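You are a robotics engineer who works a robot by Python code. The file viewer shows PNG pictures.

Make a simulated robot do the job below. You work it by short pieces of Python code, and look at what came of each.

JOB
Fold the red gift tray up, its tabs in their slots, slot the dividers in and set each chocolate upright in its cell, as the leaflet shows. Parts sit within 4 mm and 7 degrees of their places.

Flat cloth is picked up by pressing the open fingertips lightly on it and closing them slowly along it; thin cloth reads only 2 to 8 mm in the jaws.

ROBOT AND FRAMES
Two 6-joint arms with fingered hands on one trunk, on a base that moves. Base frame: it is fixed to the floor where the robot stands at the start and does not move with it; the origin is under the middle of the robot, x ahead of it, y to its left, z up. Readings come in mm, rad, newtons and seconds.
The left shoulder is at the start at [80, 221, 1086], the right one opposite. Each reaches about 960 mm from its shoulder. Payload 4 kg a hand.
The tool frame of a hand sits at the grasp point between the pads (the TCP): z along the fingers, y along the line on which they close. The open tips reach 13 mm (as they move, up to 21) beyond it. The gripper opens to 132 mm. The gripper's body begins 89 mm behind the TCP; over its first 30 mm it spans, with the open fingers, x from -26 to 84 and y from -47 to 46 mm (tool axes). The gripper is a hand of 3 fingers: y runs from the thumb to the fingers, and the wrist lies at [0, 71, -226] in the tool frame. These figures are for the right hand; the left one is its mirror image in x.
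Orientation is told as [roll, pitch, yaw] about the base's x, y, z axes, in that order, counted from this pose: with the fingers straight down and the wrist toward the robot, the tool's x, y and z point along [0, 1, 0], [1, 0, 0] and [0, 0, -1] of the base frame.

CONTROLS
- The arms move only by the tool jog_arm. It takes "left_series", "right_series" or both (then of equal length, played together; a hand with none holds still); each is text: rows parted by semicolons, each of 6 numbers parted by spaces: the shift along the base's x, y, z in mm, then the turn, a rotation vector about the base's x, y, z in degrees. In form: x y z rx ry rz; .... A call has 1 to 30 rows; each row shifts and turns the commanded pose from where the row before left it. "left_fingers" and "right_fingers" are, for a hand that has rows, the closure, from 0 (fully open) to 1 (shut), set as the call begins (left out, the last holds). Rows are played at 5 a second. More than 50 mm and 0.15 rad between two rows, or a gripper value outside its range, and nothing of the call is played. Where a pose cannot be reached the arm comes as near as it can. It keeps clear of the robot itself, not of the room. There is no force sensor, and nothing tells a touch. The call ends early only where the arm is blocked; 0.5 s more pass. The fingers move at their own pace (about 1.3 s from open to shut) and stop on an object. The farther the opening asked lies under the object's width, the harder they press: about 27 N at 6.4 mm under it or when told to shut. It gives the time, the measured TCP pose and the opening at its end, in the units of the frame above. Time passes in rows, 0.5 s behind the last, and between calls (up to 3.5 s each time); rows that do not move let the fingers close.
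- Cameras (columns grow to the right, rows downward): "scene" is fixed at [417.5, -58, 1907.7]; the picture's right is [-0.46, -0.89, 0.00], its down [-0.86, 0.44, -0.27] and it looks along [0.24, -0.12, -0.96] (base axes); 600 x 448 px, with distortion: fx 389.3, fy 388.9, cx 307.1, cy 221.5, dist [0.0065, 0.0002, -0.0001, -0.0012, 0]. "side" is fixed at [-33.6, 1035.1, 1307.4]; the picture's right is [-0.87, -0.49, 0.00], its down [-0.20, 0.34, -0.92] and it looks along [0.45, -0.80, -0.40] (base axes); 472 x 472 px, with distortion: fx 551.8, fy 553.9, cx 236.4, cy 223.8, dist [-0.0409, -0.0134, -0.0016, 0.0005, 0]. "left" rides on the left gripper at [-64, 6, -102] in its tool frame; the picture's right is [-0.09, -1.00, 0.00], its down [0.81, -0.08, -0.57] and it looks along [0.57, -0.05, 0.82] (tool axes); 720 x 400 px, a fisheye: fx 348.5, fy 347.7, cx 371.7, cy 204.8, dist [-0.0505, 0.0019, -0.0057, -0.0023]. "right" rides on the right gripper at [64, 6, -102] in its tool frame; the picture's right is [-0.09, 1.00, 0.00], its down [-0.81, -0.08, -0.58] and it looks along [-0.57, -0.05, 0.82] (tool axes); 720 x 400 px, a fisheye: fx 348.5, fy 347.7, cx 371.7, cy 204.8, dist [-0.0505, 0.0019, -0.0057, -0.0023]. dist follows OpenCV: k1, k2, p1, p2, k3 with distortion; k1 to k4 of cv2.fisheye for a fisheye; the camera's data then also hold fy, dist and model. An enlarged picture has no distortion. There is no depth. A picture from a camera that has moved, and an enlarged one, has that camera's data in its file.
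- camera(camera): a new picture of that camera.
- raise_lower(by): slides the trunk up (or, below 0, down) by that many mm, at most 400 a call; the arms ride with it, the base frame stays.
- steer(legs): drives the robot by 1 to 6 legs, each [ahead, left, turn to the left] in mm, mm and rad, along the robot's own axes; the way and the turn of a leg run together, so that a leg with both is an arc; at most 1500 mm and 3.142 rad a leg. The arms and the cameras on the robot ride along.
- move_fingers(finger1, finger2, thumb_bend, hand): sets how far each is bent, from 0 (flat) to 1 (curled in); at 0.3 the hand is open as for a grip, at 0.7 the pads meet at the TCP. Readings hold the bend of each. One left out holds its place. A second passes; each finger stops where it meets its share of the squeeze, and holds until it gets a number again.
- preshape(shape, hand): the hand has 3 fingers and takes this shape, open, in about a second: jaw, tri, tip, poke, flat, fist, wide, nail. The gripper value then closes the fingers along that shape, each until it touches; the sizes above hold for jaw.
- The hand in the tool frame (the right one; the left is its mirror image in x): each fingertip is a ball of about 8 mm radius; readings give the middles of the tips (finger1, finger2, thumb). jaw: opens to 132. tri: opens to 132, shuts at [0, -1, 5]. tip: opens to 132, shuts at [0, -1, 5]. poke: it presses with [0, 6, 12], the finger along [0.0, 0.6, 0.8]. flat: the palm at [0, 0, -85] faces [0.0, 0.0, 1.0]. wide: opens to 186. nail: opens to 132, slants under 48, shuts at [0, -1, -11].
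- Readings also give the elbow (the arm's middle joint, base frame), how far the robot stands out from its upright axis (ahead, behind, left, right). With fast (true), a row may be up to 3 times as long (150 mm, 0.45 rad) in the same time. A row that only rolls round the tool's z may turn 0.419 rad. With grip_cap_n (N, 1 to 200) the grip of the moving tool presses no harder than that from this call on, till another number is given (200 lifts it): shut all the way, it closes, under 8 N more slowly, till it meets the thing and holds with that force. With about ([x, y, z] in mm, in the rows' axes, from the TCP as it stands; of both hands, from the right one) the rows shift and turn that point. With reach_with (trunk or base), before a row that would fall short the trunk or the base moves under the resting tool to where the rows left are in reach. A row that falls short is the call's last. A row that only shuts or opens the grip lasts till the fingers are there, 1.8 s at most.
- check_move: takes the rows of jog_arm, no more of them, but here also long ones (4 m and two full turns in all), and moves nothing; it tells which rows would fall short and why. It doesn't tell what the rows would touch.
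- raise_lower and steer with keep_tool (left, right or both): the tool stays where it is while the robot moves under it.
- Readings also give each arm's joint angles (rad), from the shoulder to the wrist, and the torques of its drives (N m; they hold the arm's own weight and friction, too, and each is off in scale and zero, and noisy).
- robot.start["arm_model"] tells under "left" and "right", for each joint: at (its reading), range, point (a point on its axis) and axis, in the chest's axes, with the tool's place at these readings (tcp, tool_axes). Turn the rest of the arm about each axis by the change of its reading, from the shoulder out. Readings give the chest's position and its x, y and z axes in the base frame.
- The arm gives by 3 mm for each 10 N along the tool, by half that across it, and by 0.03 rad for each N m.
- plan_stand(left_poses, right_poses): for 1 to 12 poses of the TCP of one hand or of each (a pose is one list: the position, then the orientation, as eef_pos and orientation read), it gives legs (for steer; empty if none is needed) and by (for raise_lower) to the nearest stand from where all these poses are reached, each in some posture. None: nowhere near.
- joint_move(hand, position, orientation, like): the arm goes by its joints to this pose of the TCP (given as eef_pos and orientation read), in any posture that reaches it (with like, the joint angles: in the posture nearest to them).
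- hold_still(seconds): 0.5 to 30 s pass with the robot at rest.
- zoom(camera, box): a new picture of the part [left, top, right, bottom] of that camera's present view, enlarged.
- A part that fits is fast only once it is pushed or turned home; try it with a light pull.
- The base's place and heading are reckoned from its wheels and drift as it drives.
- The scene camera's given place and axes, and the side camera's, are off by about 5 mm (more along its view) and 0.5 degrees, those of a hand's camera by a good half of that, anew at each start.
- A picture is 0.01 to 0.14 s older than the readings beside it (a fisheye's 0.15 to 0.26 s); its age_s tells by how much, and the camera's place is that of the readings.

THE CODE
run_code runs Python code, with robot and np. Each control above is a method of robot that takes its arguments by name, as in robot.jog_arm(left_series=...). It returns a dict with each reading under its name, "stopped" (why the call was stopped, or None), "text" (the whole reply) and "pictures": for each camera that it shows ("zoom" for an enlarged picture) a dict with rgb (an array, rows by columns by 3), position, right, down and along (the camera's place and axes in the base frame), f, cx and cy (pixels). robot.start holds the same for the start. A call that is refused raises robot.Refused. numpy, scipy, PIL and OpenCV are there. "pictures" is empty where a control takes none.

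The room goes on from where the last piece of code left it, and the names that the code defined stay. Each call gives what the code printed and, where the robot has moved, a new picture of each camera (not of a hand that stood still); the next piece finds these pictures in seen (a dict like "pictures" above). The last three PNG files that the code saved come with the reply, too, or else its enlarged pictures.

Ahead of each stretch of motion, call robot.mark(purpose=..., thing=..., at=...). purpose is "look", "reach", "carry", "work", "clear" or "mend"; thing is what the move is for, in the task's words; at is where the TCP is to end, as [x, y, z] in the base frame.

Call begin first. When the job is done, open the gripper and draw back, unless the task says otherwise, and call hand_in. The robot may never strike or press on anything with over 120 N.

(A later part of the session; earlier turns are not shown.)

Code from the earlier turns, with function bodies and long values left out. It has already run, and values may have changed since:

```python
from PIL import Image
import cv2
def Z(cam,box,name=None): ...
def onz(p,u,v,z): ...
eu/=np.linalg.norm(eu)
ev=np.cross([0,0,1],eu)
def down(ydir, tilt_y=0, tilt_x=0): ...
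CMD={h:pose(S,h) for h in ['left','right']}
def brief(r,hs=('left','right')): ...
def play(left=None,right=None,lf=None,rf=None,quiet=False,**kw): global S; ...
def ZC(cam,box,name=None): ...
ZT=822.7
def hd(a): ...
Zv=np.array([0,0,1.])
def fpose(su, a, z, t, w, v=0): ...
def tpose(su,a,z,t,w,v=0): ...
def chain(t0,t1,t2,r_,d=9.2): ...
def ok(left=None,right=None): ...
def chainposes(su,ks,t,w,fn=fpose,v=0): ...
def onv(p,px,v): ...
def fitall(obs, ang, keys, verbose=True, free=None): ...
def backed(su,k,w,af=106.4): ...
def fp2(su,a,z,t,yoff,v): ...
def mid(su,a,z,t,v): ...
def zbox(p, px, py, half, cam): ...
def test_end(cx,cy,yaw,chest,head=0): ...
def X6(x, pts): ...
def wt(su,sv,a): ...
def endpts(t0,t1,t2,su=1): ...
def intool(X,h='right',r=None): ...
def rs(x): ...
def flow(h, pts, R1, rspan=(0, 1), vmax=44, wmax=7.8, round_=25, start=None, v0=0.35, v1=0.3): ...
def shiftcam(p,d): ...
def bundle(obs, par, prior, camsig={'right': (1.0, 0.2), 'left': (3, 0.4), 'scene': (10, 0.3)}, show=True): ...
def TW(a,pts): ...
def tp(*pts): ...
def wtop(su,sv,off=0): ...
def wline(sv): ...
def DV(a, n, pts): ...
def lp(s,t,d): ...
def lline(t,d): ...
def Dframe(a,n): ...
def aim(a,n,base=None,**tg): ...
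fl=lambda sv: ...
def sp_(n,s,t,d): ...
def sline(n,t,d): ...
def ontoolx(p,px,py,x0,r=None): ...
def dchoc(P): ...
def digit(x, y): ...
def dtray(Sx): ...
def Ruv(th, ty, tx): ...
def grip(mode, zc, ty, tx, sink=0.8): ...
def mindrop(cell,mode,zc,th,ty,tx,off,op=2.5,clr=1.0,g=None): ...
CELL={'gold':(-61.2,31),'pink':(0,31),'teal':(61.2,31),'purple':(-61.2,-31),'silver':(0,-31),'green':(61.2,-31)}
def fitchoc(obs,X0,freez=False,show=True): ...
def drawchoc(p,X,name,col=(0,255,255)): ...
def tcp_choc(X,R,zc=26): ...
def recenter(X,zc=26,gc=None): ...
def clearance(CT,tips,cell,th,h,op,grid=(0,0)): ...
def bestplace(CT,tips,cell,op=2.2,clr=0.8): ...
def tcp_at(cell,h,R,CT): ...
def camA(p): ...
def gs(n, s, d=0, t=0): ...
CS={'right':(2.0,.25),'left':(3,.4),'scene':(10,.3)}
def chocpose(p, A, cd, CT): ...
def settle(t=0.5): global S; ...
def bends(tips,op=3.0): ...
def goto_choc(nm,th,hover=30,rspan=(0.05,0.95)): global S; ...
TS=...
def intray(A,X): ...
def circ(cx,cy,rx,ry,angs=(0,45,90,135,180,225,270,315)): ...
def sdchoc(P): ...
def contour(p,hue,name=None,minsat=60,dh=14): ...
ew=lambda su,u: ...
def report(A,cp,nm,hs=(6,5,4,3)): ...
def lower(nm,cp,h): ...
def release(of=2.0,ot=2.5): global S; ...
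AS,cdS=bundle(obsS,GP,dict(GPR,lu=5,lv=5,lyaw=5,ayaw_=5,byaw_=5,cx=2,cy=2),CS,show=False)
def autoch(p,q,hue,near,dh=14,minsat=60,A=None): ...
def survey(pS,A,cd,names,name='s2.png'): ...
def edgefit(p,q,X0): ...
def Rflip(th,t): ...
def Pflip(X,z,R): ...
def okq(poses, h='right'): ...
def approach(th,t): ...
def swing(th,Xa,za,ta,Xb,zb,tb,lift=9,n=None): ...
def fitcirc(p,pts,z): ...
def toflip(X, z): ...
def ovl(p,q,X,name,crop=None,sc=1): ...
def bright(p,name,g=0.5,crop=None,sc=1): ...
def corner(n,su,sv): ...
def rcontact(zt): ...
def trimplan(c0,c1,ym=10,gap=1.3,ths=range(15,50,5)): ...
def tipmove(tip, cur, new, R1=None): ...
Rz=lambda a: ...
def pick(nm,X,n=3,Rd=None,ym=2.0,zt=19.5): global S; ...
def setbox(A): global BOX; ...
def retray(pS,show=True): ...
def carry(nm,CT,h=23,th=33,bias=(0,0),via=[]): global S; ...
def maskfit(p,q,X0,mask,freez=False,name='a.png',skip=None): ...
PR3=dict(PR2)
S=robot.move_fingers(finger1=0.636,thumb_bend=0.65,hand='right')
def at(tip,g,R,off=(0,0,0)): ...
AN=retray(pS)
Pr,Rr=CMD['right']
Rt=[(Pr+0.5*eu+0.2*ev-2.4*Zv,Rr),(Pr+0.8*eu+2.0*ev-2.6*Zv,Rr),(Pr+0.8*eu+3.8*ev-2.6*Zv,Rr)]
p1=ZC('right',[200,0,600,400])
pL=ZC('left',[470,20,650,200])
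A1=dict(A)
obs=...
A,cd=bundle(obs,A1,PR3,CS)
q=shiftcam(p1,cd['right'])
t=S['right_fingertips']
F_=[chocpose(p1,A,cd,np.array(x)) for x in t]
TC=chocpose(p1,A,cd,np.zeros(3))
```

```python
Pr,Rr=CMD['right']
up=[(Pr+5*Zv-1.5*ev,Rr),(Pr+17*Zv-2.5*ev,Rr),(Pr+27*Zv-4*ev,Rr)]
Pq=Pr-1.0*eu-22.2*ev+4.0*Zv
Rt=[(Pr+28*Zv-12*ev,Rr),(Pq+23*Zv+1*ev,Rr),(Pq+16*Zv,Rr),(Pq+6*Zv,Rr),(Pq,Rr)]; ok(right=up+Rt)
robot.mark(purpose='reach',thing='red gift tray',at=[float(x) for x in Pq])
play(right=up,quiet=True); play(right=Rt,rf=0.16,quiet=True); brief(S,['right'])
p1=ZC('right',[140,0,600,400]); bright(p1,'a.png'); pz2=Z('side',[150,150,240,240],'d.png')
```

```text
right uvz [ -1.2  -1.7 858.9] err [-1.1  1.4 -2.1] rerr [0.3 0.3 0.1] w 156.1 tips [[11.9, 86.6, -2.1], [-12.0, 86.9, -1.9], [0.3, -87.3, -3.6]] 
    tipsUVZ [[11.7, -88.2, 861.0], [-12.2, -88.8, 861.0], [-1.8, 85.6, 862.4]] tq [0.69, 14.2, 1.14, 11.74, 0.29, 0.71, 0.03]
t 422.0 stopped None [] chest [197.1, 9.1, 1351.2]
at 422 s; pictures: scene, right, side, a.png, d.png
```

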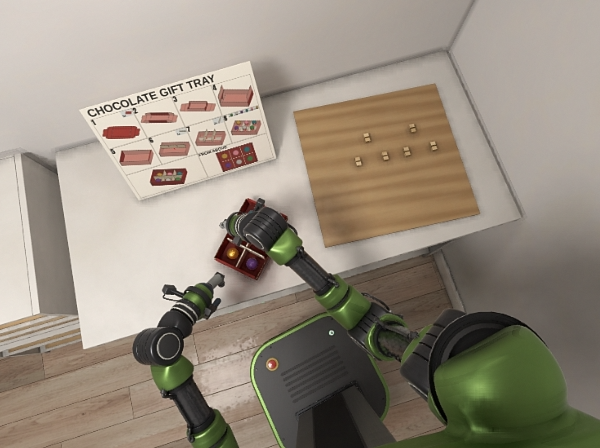

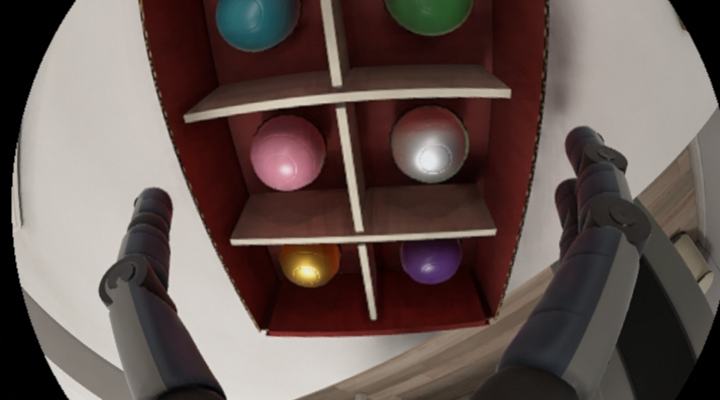

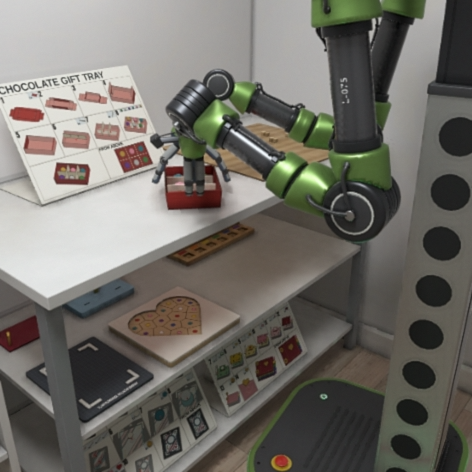

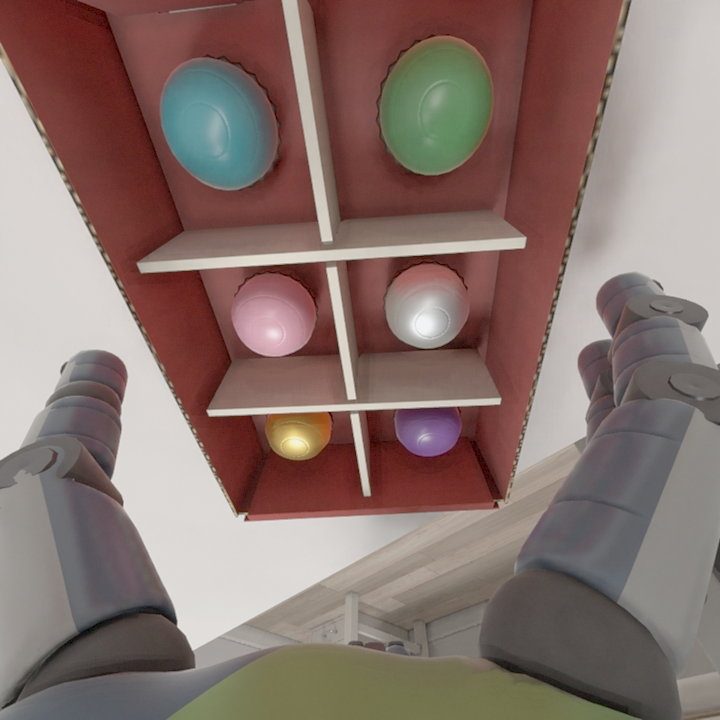

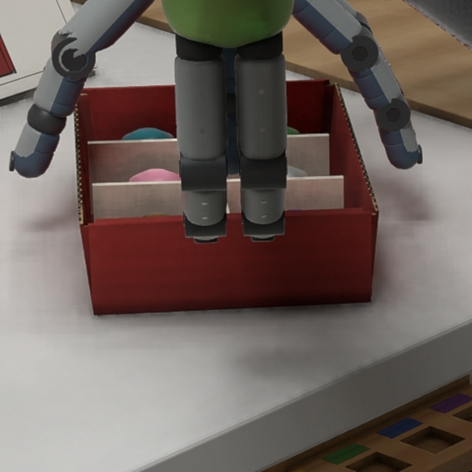

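```python
robot.mark(purpose='work',thing='red gift tray',at=[float(x) for x in CMD['right'][0]])
play(right=[CMD['right']],rf=0.375,grip_cap_n=7,quiet=True); brief(S,['right'])
p1=ZC('right',[140,0,600,400]); bright(p1,'a.png'); pz2=Z('side',[150,150,240,240],'d.png')
```

```text
right uvz [ -1.2  -2.  858.7] err [-1.1  1.2 -2.3] rerr [0.3 0.4 0.1] w 123.8 tips [[12.1, 70.7, 5.7], [-12.3, 69.4, 6.0], [-0.2, -66.9, 5.2]] 
    tipsUVZ [[11.6, -72.5, 853.1], [-12.8, -71.5, 853.0], [-2.2, 64.9, 853.3]] tq [0.23, 15.74, 1.12, 11.97, 0.13, 0.76, 0.09]
t 423.3 stopped None [] chest [197.2, 9.1, 1351.1]
at 423 s; pictures: scene, right, side, a.png, d.png
```

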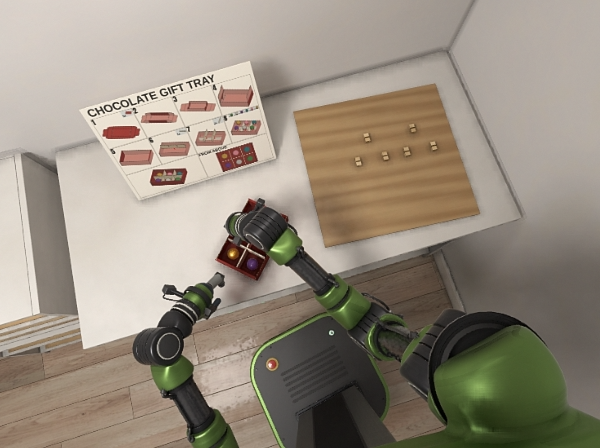

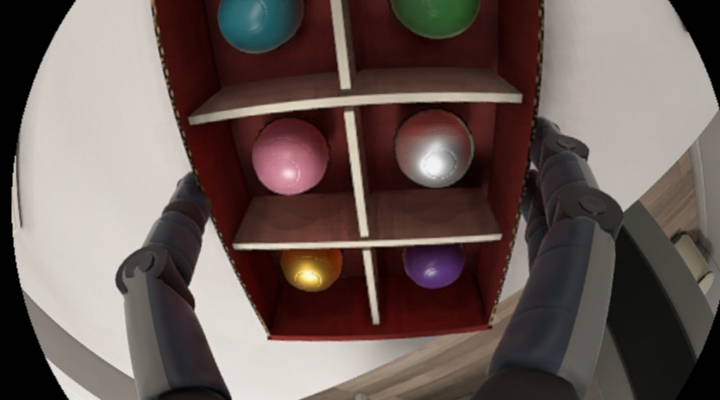

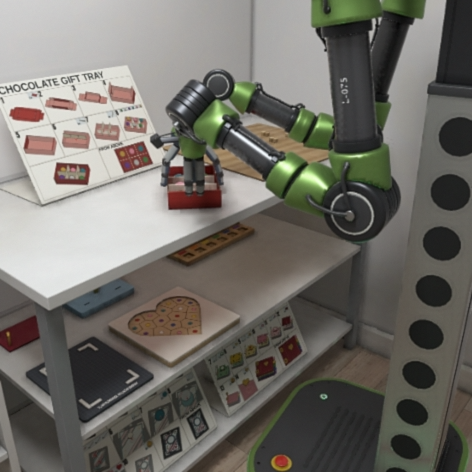

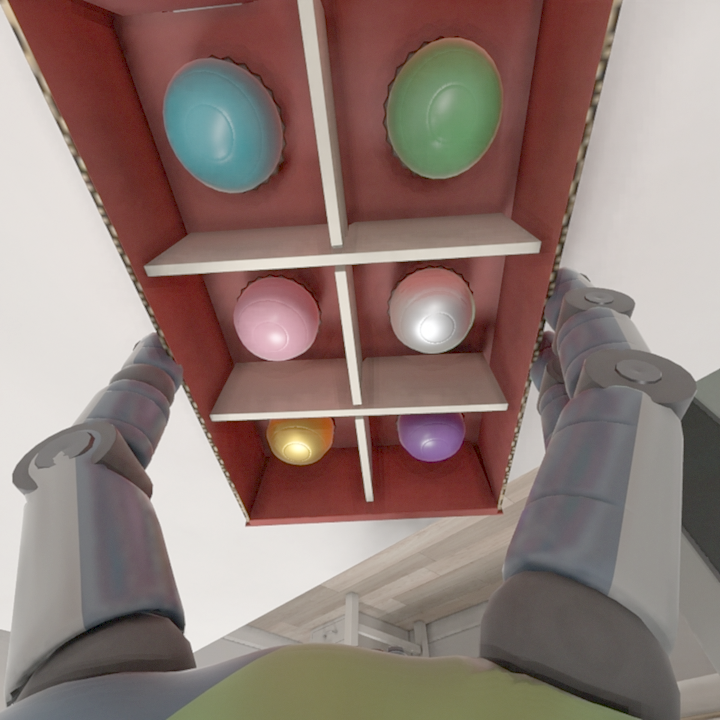

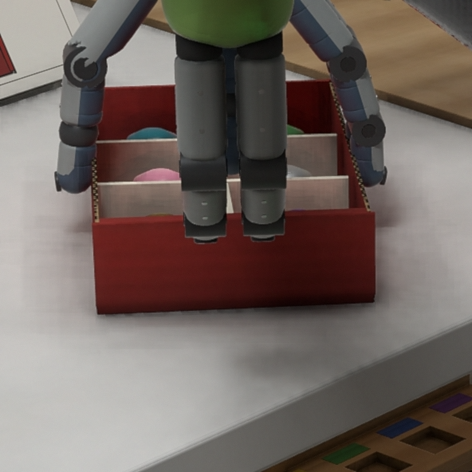

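```python
settle(1.0); brief(S,['right']); pz1=Z('side',[150,150,240,240],'c.png')
robot.mark(purpose='clear',thing='red gift tray',at=[float(x) for x in CMD['right'][0]+70*Zv])
play(right=[CMD['right']],rf=0.19,quiet=True); brief(S,['right'])
p1=ZC('right',[140,0,600,400]); bright(p1,'a.png'); pz2=Z('side',[150,150,240,240],'d.png')
```

```text
right uvz [ -1.2  -1.9 858.7] err [-1.1  1.2 -2.3] rerr [0.2 0.3 0.1] w 123.8 tips [[12.1, 70.7, 5.7], [-12.3, 69.4, 6.0], [-0.2, -66.9, 5.2]] 
    tipsUVZ [[11.7, -72.4, 853.0], [-12.7, -71.4, 852.8], [-2.1, 65.0, 853.4]] tq [0.39, 15.09, 1.36, 12.55, 0.34, 0.78, 0.1]
t 424.3 stopped None [] chest [197.2, 9.1, 1351.1]
right uvz [ -1.2  -1.7 859. ] err [-1.1  1.4 -2. ] rerr [0.4 0.2 0.1] w 150.1 tips [[12.0, 82.6, -0.1], [-11.8, 82.7, 0.2], [0.5, -83.1, -1.4]] 
    tipsUVZ [[11.7, -84.2, 858.9], [-12.1, -84.6, 858.8], [-1.6, 81.4, 860.5]] tq [0.55, 14.27, 1.28, 11.99, 0.19, 0.7, 0.1]
t 425.5 stopped None [] chest [197.1, 9.1, 1351.2]
at 426 s; pictures: scene, right, side, c.png, a.png, d.png
```

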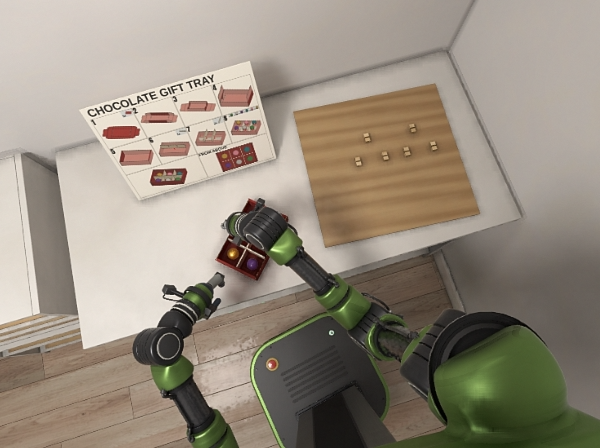

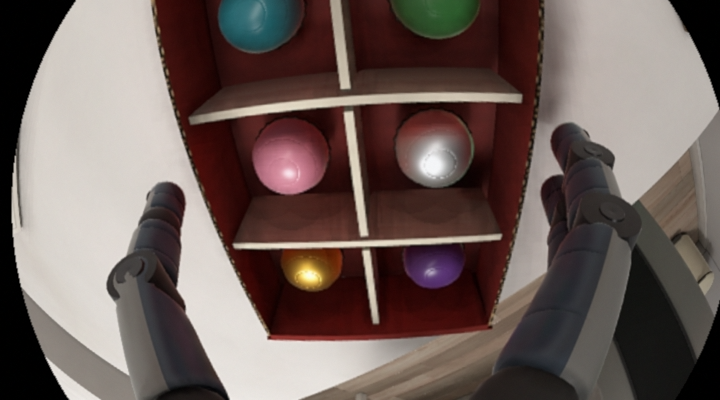

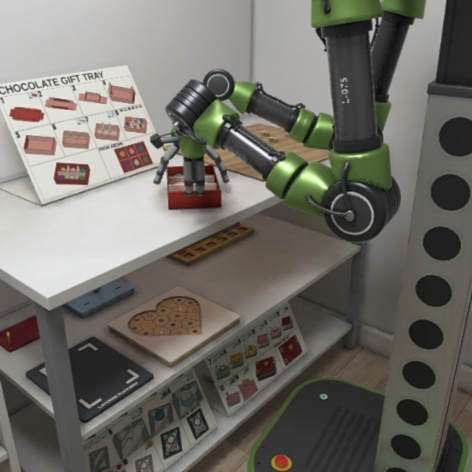

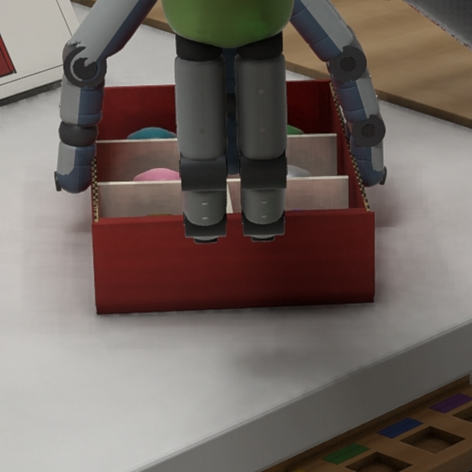

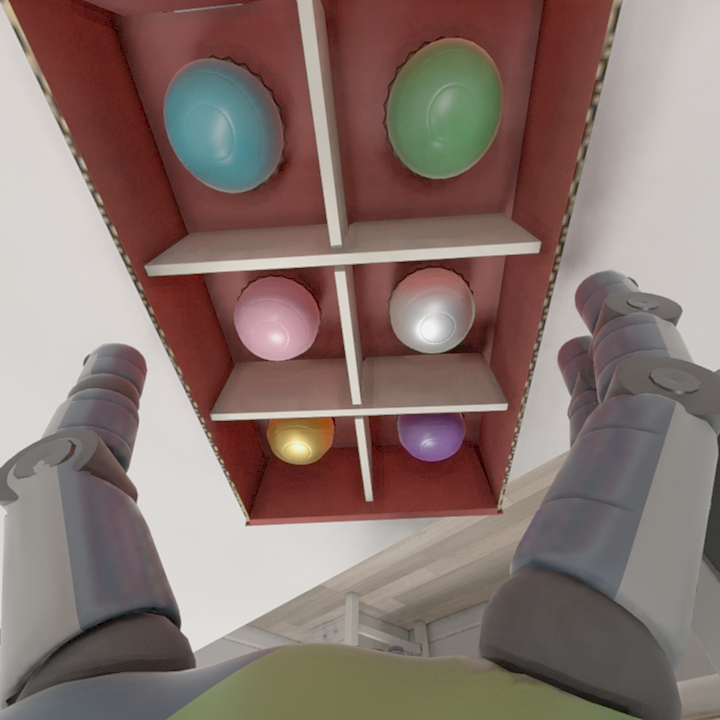

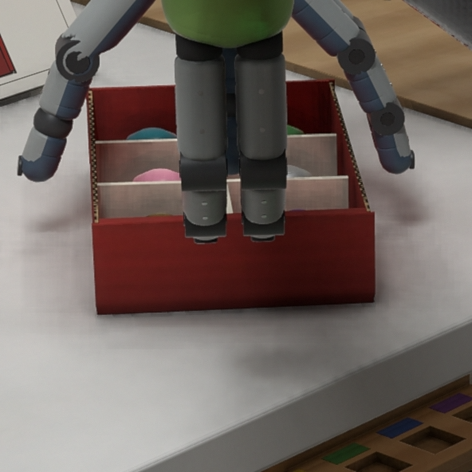

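```python
A1=dict(A); A1.update(F=90,N=90); PR4=dict(PR3); PR4.update(F=4,N=4)
obs=[('right',p1,[(gs('a',1),147,271),(gs('a',1,1,-1.5),187,233),(gs('a',-1),540,247),(gs('a',-1,1,-1.5),501,212),(gs('b',1),212,418),(gs('b',-1),506,408),(gs('b',1,1,-1.5),235,362),(gs('b',-1,1,-1.5),482,352),(lp(-28.7,0,0),357,403),(lp(31.9,0,0),336,245),(lline(0,0),304,0),(lp(-1,0,0),370,499),(wline(1),245,517),(wline(1),5,5),(wline(-1),617,0),(wline(-1),501,505),(fl(1),121,15),(fl(1),263,445),(fl(-1),543,0),(fl(-1),478,440),(tp([-90.9,60,0],[-90.9,0,0]),345,448),(tp([90.9,60,0],[90.9,0,0]),140,15)])]
A,cd=bundle(obs,A1,PR4,CS)
q=shiftcam(p1,cd['right'])
for nm,L in (('green',[(384,115),(502,100),(440,179),(450,36)]),('teal',[(164,112),(287,135),(212,56),(234,193)]),('pink',[(233,316),(322,314),(277,274),(278,361)]),('silver',[(388,307),(477,305),(432,265),(432,353)]),('gold',[(266,432),(334,430),(300,465)]),('purple',[(398,427),(466,425),(432,462)])):
    print(nm,intray(A,fitchoc([(q,L)],TW(A,[[*CELL[nm],0]])[0],show=False)).round(1))
pa=ZC('right',[250,230,500,380]); bright(pa,'a.png',0.45)
pb=ZC('left',[520,40,660,180]); bright(pb,'b.png',0.5)
```

```text
{'cx': '695.0±1.9', 'cy': '-26.5±1.9', 'yaw': '36.8±0.3', 'F': '89.0±0.9', 'N': '92.1±0.7', 'lu': '-1.2±0.4', 'lv': '2.2±0.4', 'lh': '35.8±0.2', 'lyaw': '0.5±0.2', 'lpitch': '0.0±0.0', 'llean': '-0.0±0.1', 'hl': '88.4±0.2', 'H': '35.8±0.2', 'hs': '58.3±0.2', 'ayaw_': '-1.4±0.3', 'byaw_': '-2.4±0.5'}
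right [ 0.2  0.2  1.1 -0.2 -0.1  0. ] res mm [-0.4 -0.4  1.4 -0.1 -1.  -0.7 -0.4  0.  -0.3 -1.1  0.3 -1.2  0.5 -0.   0.3  0.2  0.1  1.7  0.3  2.2 -0.1 -0.4  0.3  0.1 -0.1 -0.2  0.4  2.5 -0.3 -0.8 -0.3
  0.2 -0. ]
green [ 61.4 -30.6   0. ]
teal [62.3 32.4  0. ]
pink [-0.2 30.9  0. ]
silver [ -1.4 -29.6   0. ]
gold [-61.6  33.6   0. ]
purple [-64.8 -31.8   0. ]
at 426 s; pictures: a.png, b.png
```

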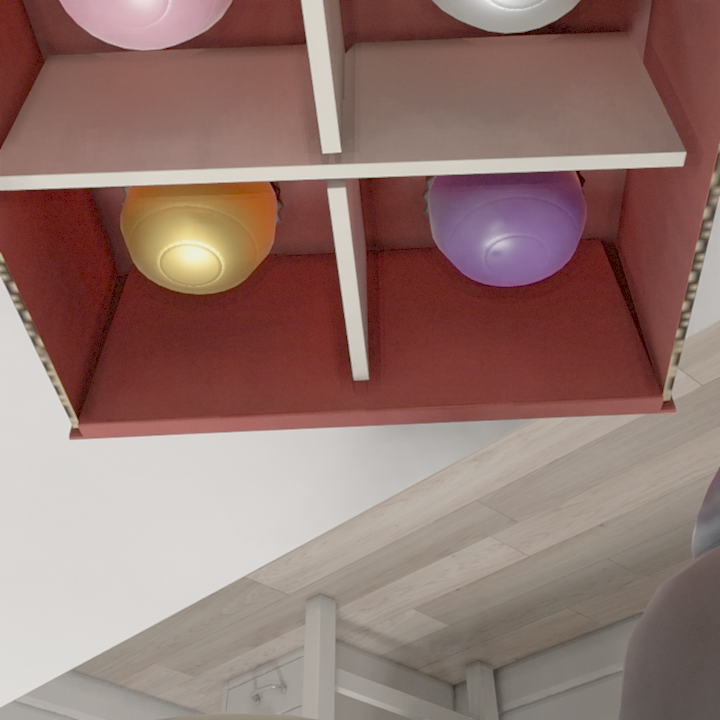

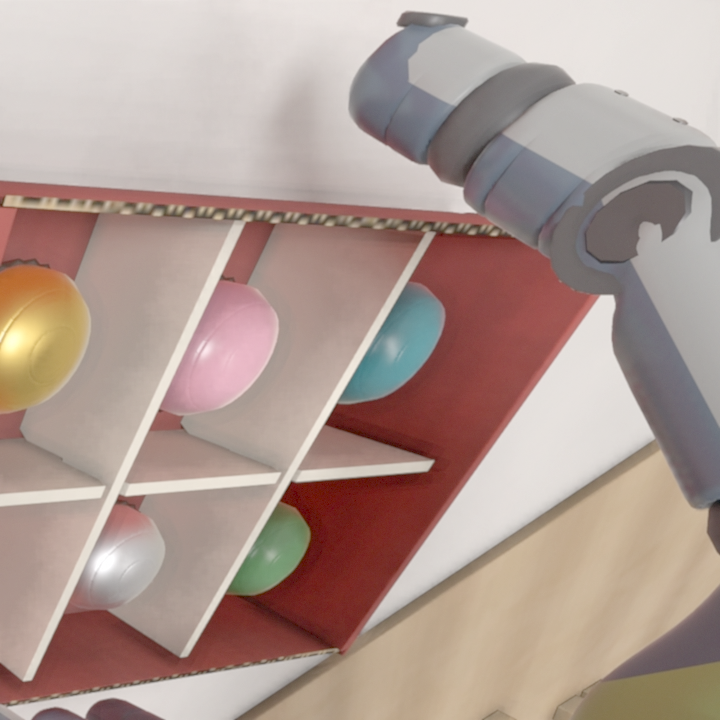

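```python
Pr,Rr=CMD['right']; Pl,Rl=CMD['left']
Pe=np.array([585,-225,965.]); Re=down(-hd(30))
Rt=flow('right',[Pr+60*Zv,Pe],Re,(0.25,1.0),round_=28)
Lt=flow('left',[Pl+np.array([-30,75,55.])],Rl,vmax=14)
print(len(Rt),len(Lt)); ok(left=Lt,right=Rt)
robot.mark(purpose='clear',thing='red gift tray',at=[float(x) for x in Pe])
play(left=Lt,right=Rt,lf=0.29,rf=0.19,quiet=True); settle(); brief(S,['left','right'])
pS=Z('scene',[212,192,296,284]); Image.fromarray(cv2.resize((255*(pS['rgb']/255.)**0.7).astype(np.uint8),None,fx=2,fy=2,interpolation=cv2.INTER_CUBIC)).save('a.png'); print(pS['rgb'].shape)
pz2=Z('side',[150,150,240,240],'d.png')
```

```text
9 9
left uvz [-245.9   22.1  963.4] err [-0.3  1.1  3.4] rerr [-0.1  0.1 -0.3] w 130.8 tips [[-11.2, 74.0, 5.0], [12.5, 74.4, 5.5], [0.4, -74.4, 4.1]] 
    tipsUVZ [[-314.2, 36.1, 935.8], [-315.5, 12.5, 935.2], [-174.0, 18.7, 982.5]] tq [-0.19, 3.63, -0.44, 6.34, 0.35, 0.59, -0.1]
right uvz [  88.9 -207.3  963. ] err [-3.   2.9 -2. ] rerr [0.3 0.  0.5] w 147.2 tips [[12.0, 82.6, -0.1], [-11.8, 82.7, 0.2], [-0.3, -84.4, -1.2]] 
    tipsUVZ [[91.2, -290.7, 962.9], [67.6, -288.0, 962.7], [98.3, -123.4, 964.4]] tq [0.32, 7.55, 1.22, 9.84, 0.33, 0.61, 0.09]
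t 428.4 stopped None [] chest [195.8, 8.4, 1351.9]
(447, 600, 3)
at 428 s; pictures: scene, right, left, side, a.png, d.png
```

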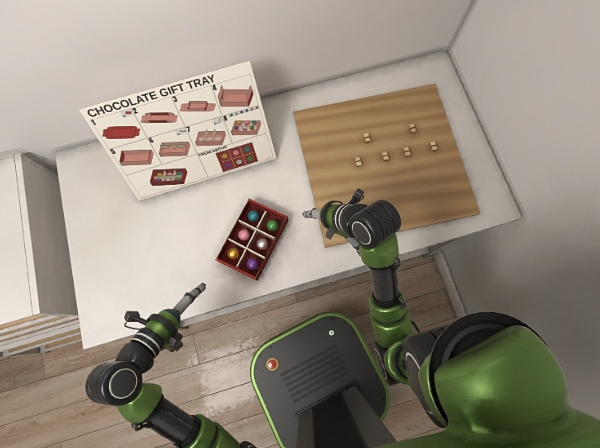

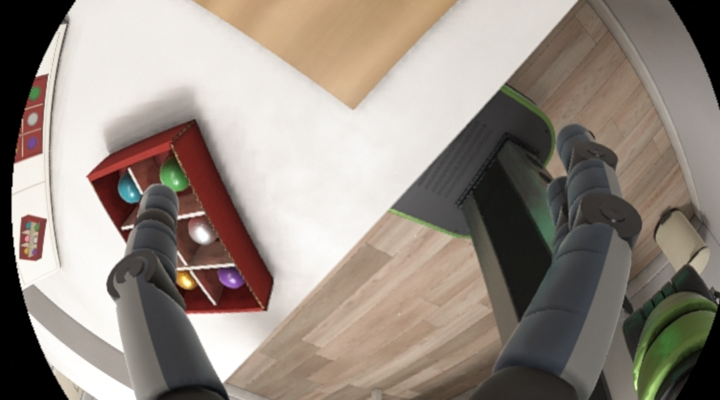

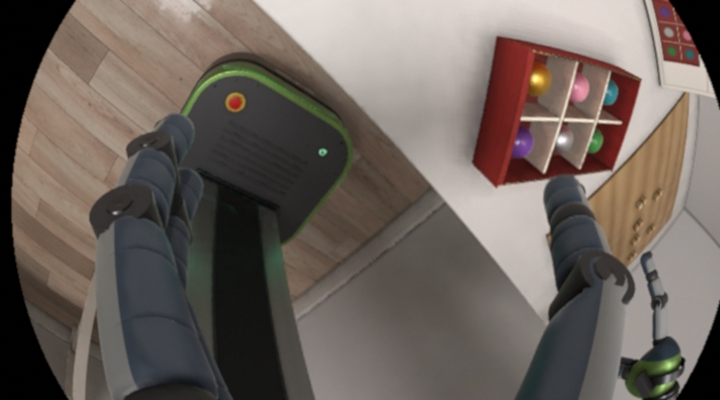

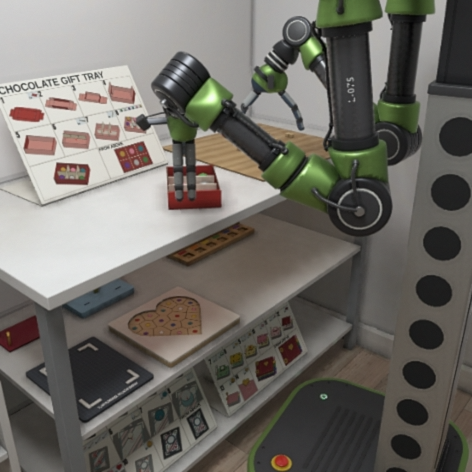

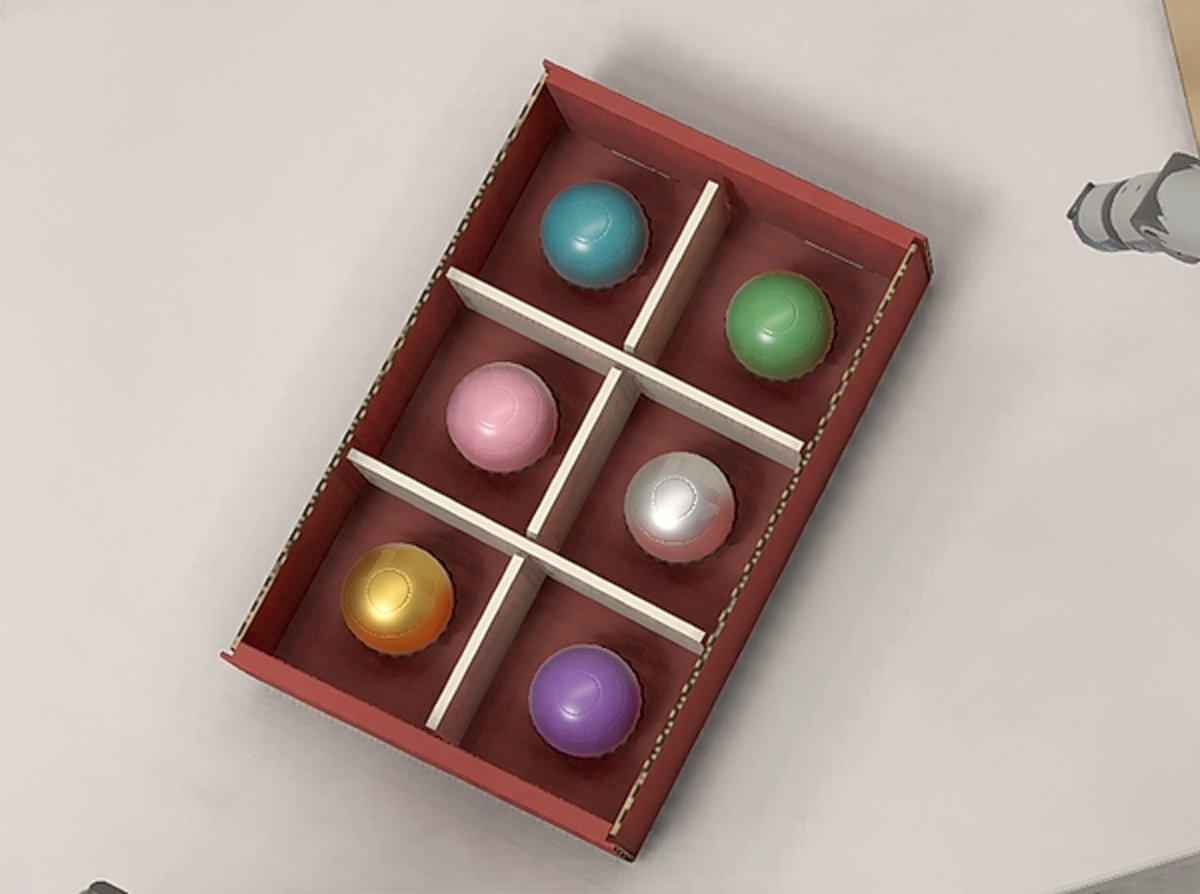

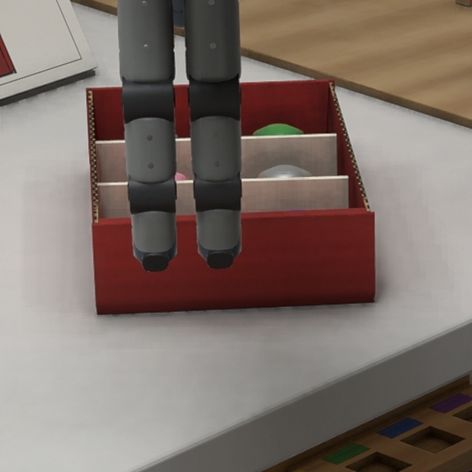

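```python
for f,x,y in TS: print(np.array([intray(AS,X_) for X_ in np.atleast_2d(f(AS))]).round(1).tolist())
h2=lambda L:[(f,x/2-0.25,y/2-0.25) for f,x,y in L]
loc=[intray(AS,np.atleast_2d(f(AS))[0]) for f,_,_ in TS]
c=loc[4]
L=h2([(tp(c),546,60),(tp(c*[1,-1,1]),927,237),(tp(c*[-1,1,1]),221,654),(tp(c*[-1,-1,1]),612,841),
  (TS[6][0],612,151),(TS[7][0],674,179),(TS[8][0],805,240),(TS[9][0],866,268),
  (wline(1),541,84),(wline(1),237,646),(wline(-1),914,246),(wline(-1),614,833),(fl(1),478,278),(fl(1),272,655),(fl(1),560,128),
  (gs('a',1),449,272),(gs('a',-1),802,446),(gs('b',1),350,454),(gs('b',-1),704,638),(lp(1,0,0),713,183),(lp(-1,0,0),430,726)])
A1=dict(A); A1.update(cx=AN['cx']-1,cy=AN['cy']-1)
AF,cdF=bundle([('scene',pS,L)],A1,PR4,CS)
survey(pS,AF,cdF,['gold','pink','teal','purple','silver','green'],'s3.png')
pl=Z('scene',[205,135,270,180],'b.png')
```

```text
[[94.2, 64.5, 40.7]]
[[94.2, -65.0, 40.7]]
[[-94.2, -65.0, 40.7]]
[[-94.2, 64.5, 40.7]]
[[97.4, 62.2, 42.6]]
[[-97.4, 62.2, 42.6]]
[[89.8, 42.5, 0.0]]
[[89.8, 22.5, 0.0]]
[[89.8, -22.5, 0.0]]
[[89.8, -42.5, 0.0]]
{'cx': '695.3±3.9', 'cy': '-27.1±3.8', 'yaw': '37.0±0.3', 'F': '92.0±0.9', 'N': '91.9±0.9', 'lu': '-2.2±0.4', 'lv': '1.3±0.4', 'lh': '35.8±0.2', 'lyaw': '0.4±0.3', 'lpitch': '0.0±0.0', 'llean': '-0.0±0.1', 'hl': '88.4±0.2', 'H': '35.8±0.2', 'hs': '58.2±0.2', 'ayaw_': '-1.3±0.6', 'byaw_': '-2.1±0.6'}
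scene [-7.7  3.2  8.7  0.2  0.1  0. ] res mm [ 0.2 -0.4 -0.1 -0.6  0.2 -0.6  0.6  0.9  0.3  0.3 -0.7  0.1 -0.2  0.3 -0.6  0.2 -0.4  0.5 -0.2  0.2 -0.1 -0.3  0.1 -0.5 -0.3 -0.1 -0.1 -0.1 -0.4  0.2 -0.2
  0.4  0.1  0.   0.6]
gold [-60.4  32.2] off [0.6 1.4] res 0.11 dr 0.39
pink [ 0.4 30.1] off [ 0.4 -0.7] res 0.1 dr 0.4
teal [61.4 31.8] off [0.4 1. ] res 0.15 dr 0.39
purple [-63.  -30.5] off [-2.   0.3] res 0.15 dr 0.42
silver [ -0.9 -29.1] off [-0.9  1.7] res 0.12 dr 0.4
green [ 60.4 -30.6] off [-0.6  0.2] res 0.09 dr 0.43
at 428 s; pictures: s3.png, b.png
```

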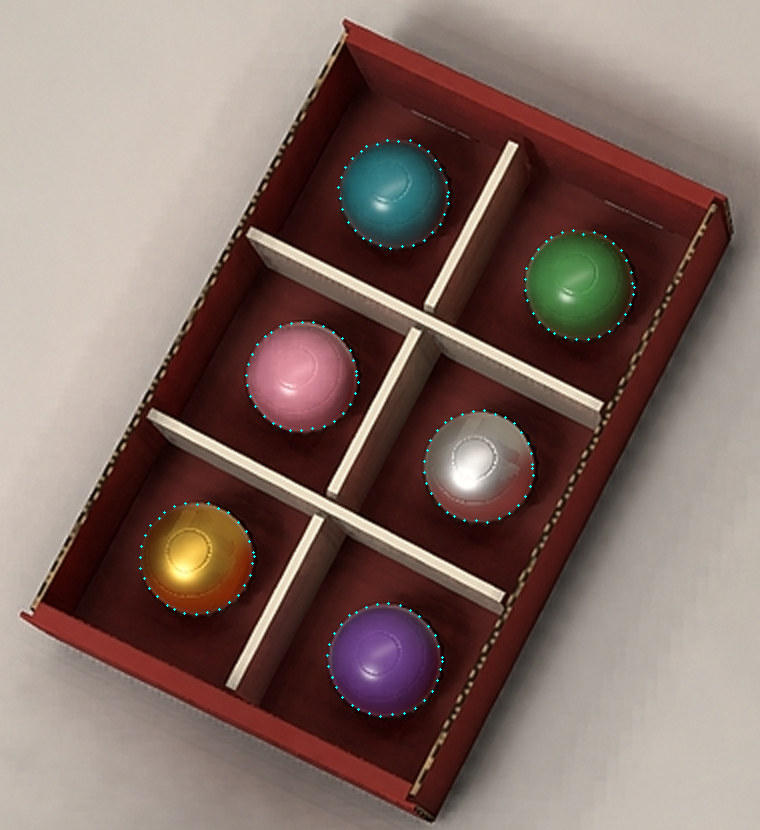

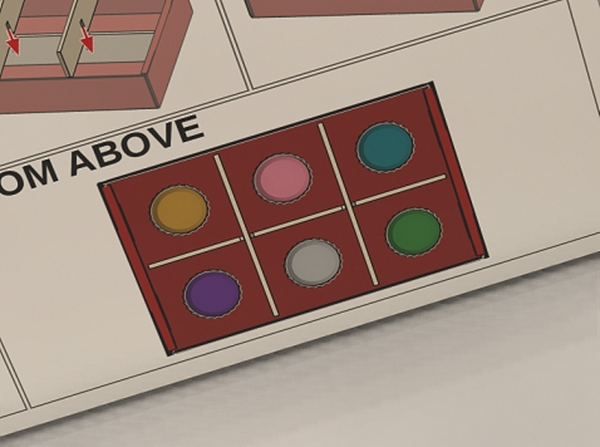

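```python
qS=shiftcam(pS,cdF['scene'])
for n,e,nom in (('a',[(449,272),(802,446)],(30.3,0)),('b',[(350,454),(704,638)],(-30.3,0)),('long',[(713,183),(430,726)],(0,0))):
    E=np.array([intray(AF,onz(qS,x/2-0.25,y/2-0.25,ZT+35.6)) for x,y in e])[:,:2]; d=E[0]-E[1]
    print(n,E.round(1).tolist(),'off',(E.mean(0)-nom).round(1),round(np.linalg.norm(E.mean(0)-nom),1),'angle',round(np.degrees(np.arctan2(d[1],d[0])),1),'len',round(np.linalg.norm(d),1))
H=cv2.getPerspectiveTransform(np.float32([(98,183),(433,82),(489,257),(167,356)]),np.float32([(-97.4,63.6),(97.4,63.6),(97.4,-63.6),(-97.4,-63.6)]))
print(cv2.perspectiveTransform(np.float32([[(179,209),(283,178),(386,147),(213,294),(314,263),(414,232),(216,156),(277,315),(321,124),(377,284),(150,267),(445,176)]]),H).round(1))
pa=ZC('left',[440,10,670,210]); bright(pa,'a.png',0.55)
pb=ZC('right',[70,100,300,330]); bright(pb,'b.png',0.55)
```

```text
a [[29.1, 59.2], [27.3, -56.8]] off [-2.1  1.2] 2.4 angle 89.1 len 116.0
b [[-30.9, 59.1], [-34.4, -56.9]] off [-2.4  1.1] 2.6 angle 88.3 len 116.1
long [[86.3, 2.4], [-90.0, 1.1]] off [-1.9  1.7] 2.5 angle 0.4 len 176.3
[[[-60.7  31.4]
  [  0.1  31. ]
  [ 60.8  30.9]
  [-59.9 -31.3]
  [  0.4 -31.2]
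  [ 60.6 -31. ]
  [-30.9  58.2]
  [-29.8 -58.7]
  [ 30.3  58.4]
  [ 30.6 -58.5]
  [-87.7  -0.7]
  [ 87.5   0.1]]]
at 428 s; pictures: a.png, b.png
```

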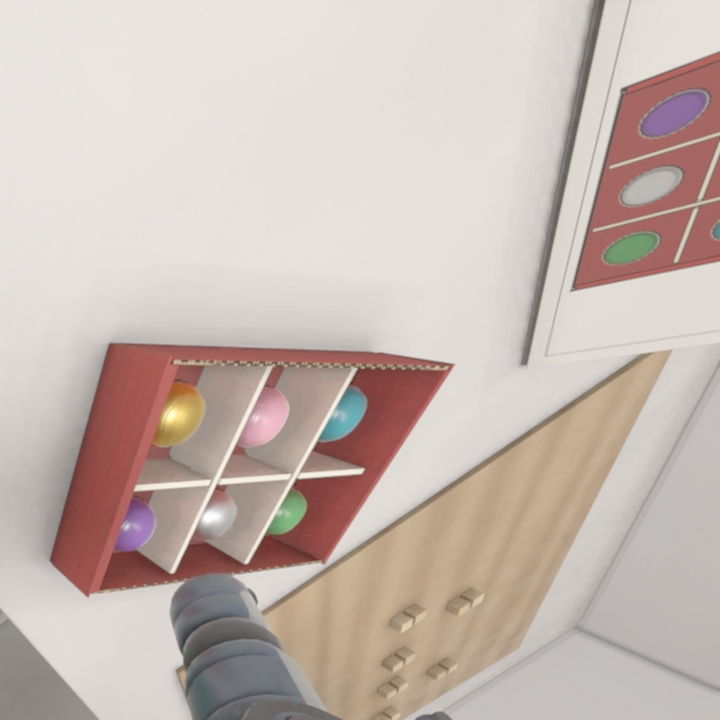

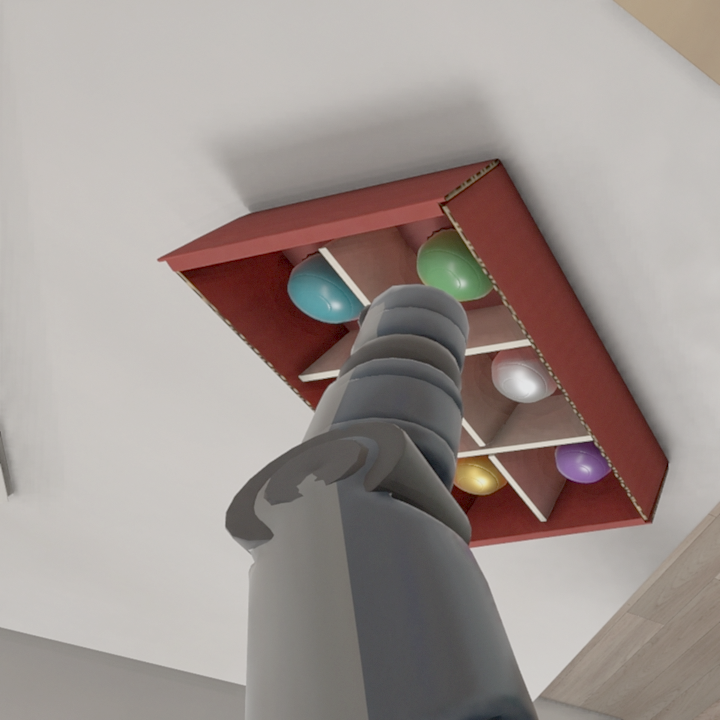

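```python
settle(3.0)
pS2=Z('scene',[212,192,296,284],'a.png')
d=np.abs(cv2.GaussianBlur(pS2['rgb'],(0,0),1.2).astype(float)/pS2['rgb'].mean()*pS['rgb'].mean()-cv2.GaussianBlur(pS['rgb'],(0,0),1.2)).mean(2)[20:440,100:480]
print('largest change',d.max().round(1),'mean',d.mean().round(2))
survey(pS2,AF,cdF,['gold','pink','teal','purple','silver','green'],'s3.png')
```

```text
largest change 1.7 mean 0.3
gold [-60.5  32.1] off [0.5 1.3] res 0.13 dr 0.4
pink [ 0.6 29.9] off [ 0.6 -0.9] res 0.13 dr 0.39
teal [61.4 31.7] off [0.4 0.9] res 0.11 dr 0.43
purple [-63.  -30.6] off [-2.   0.2] res 0.14 dr 0.4
silver [ -0.9 -29.2] off [-0.9  1.6] res 0.13 dr 0.41
green [ 60.5 -30.4] off [-0.5  0.4] res 0.14 dr 0.43
at 431 s; pictures: scene, side, a.png, s3.png
```

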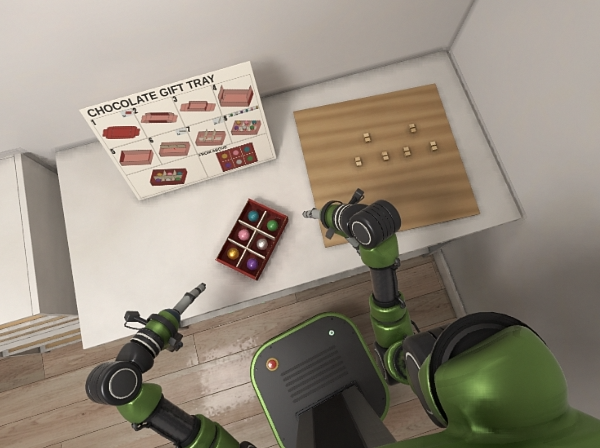

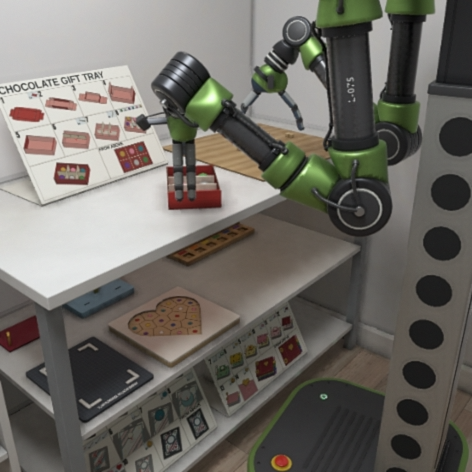

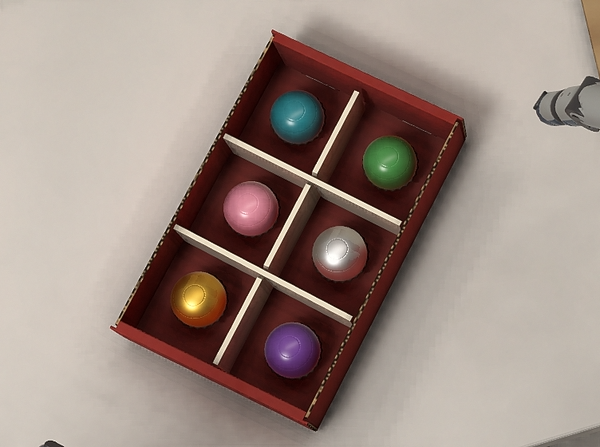

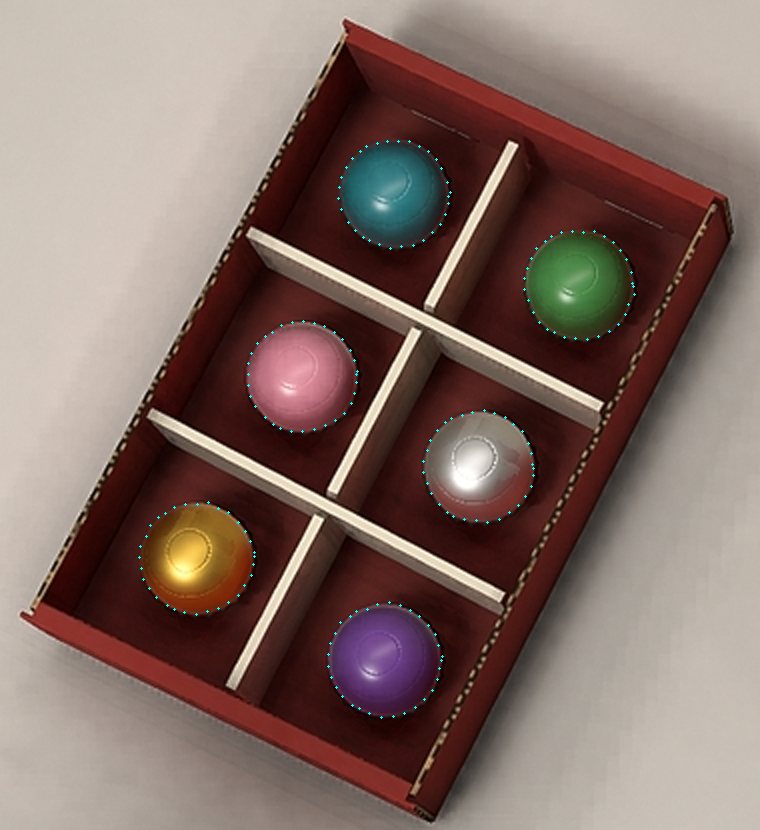

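Request:
hand_in()

```text
Handed in.
```

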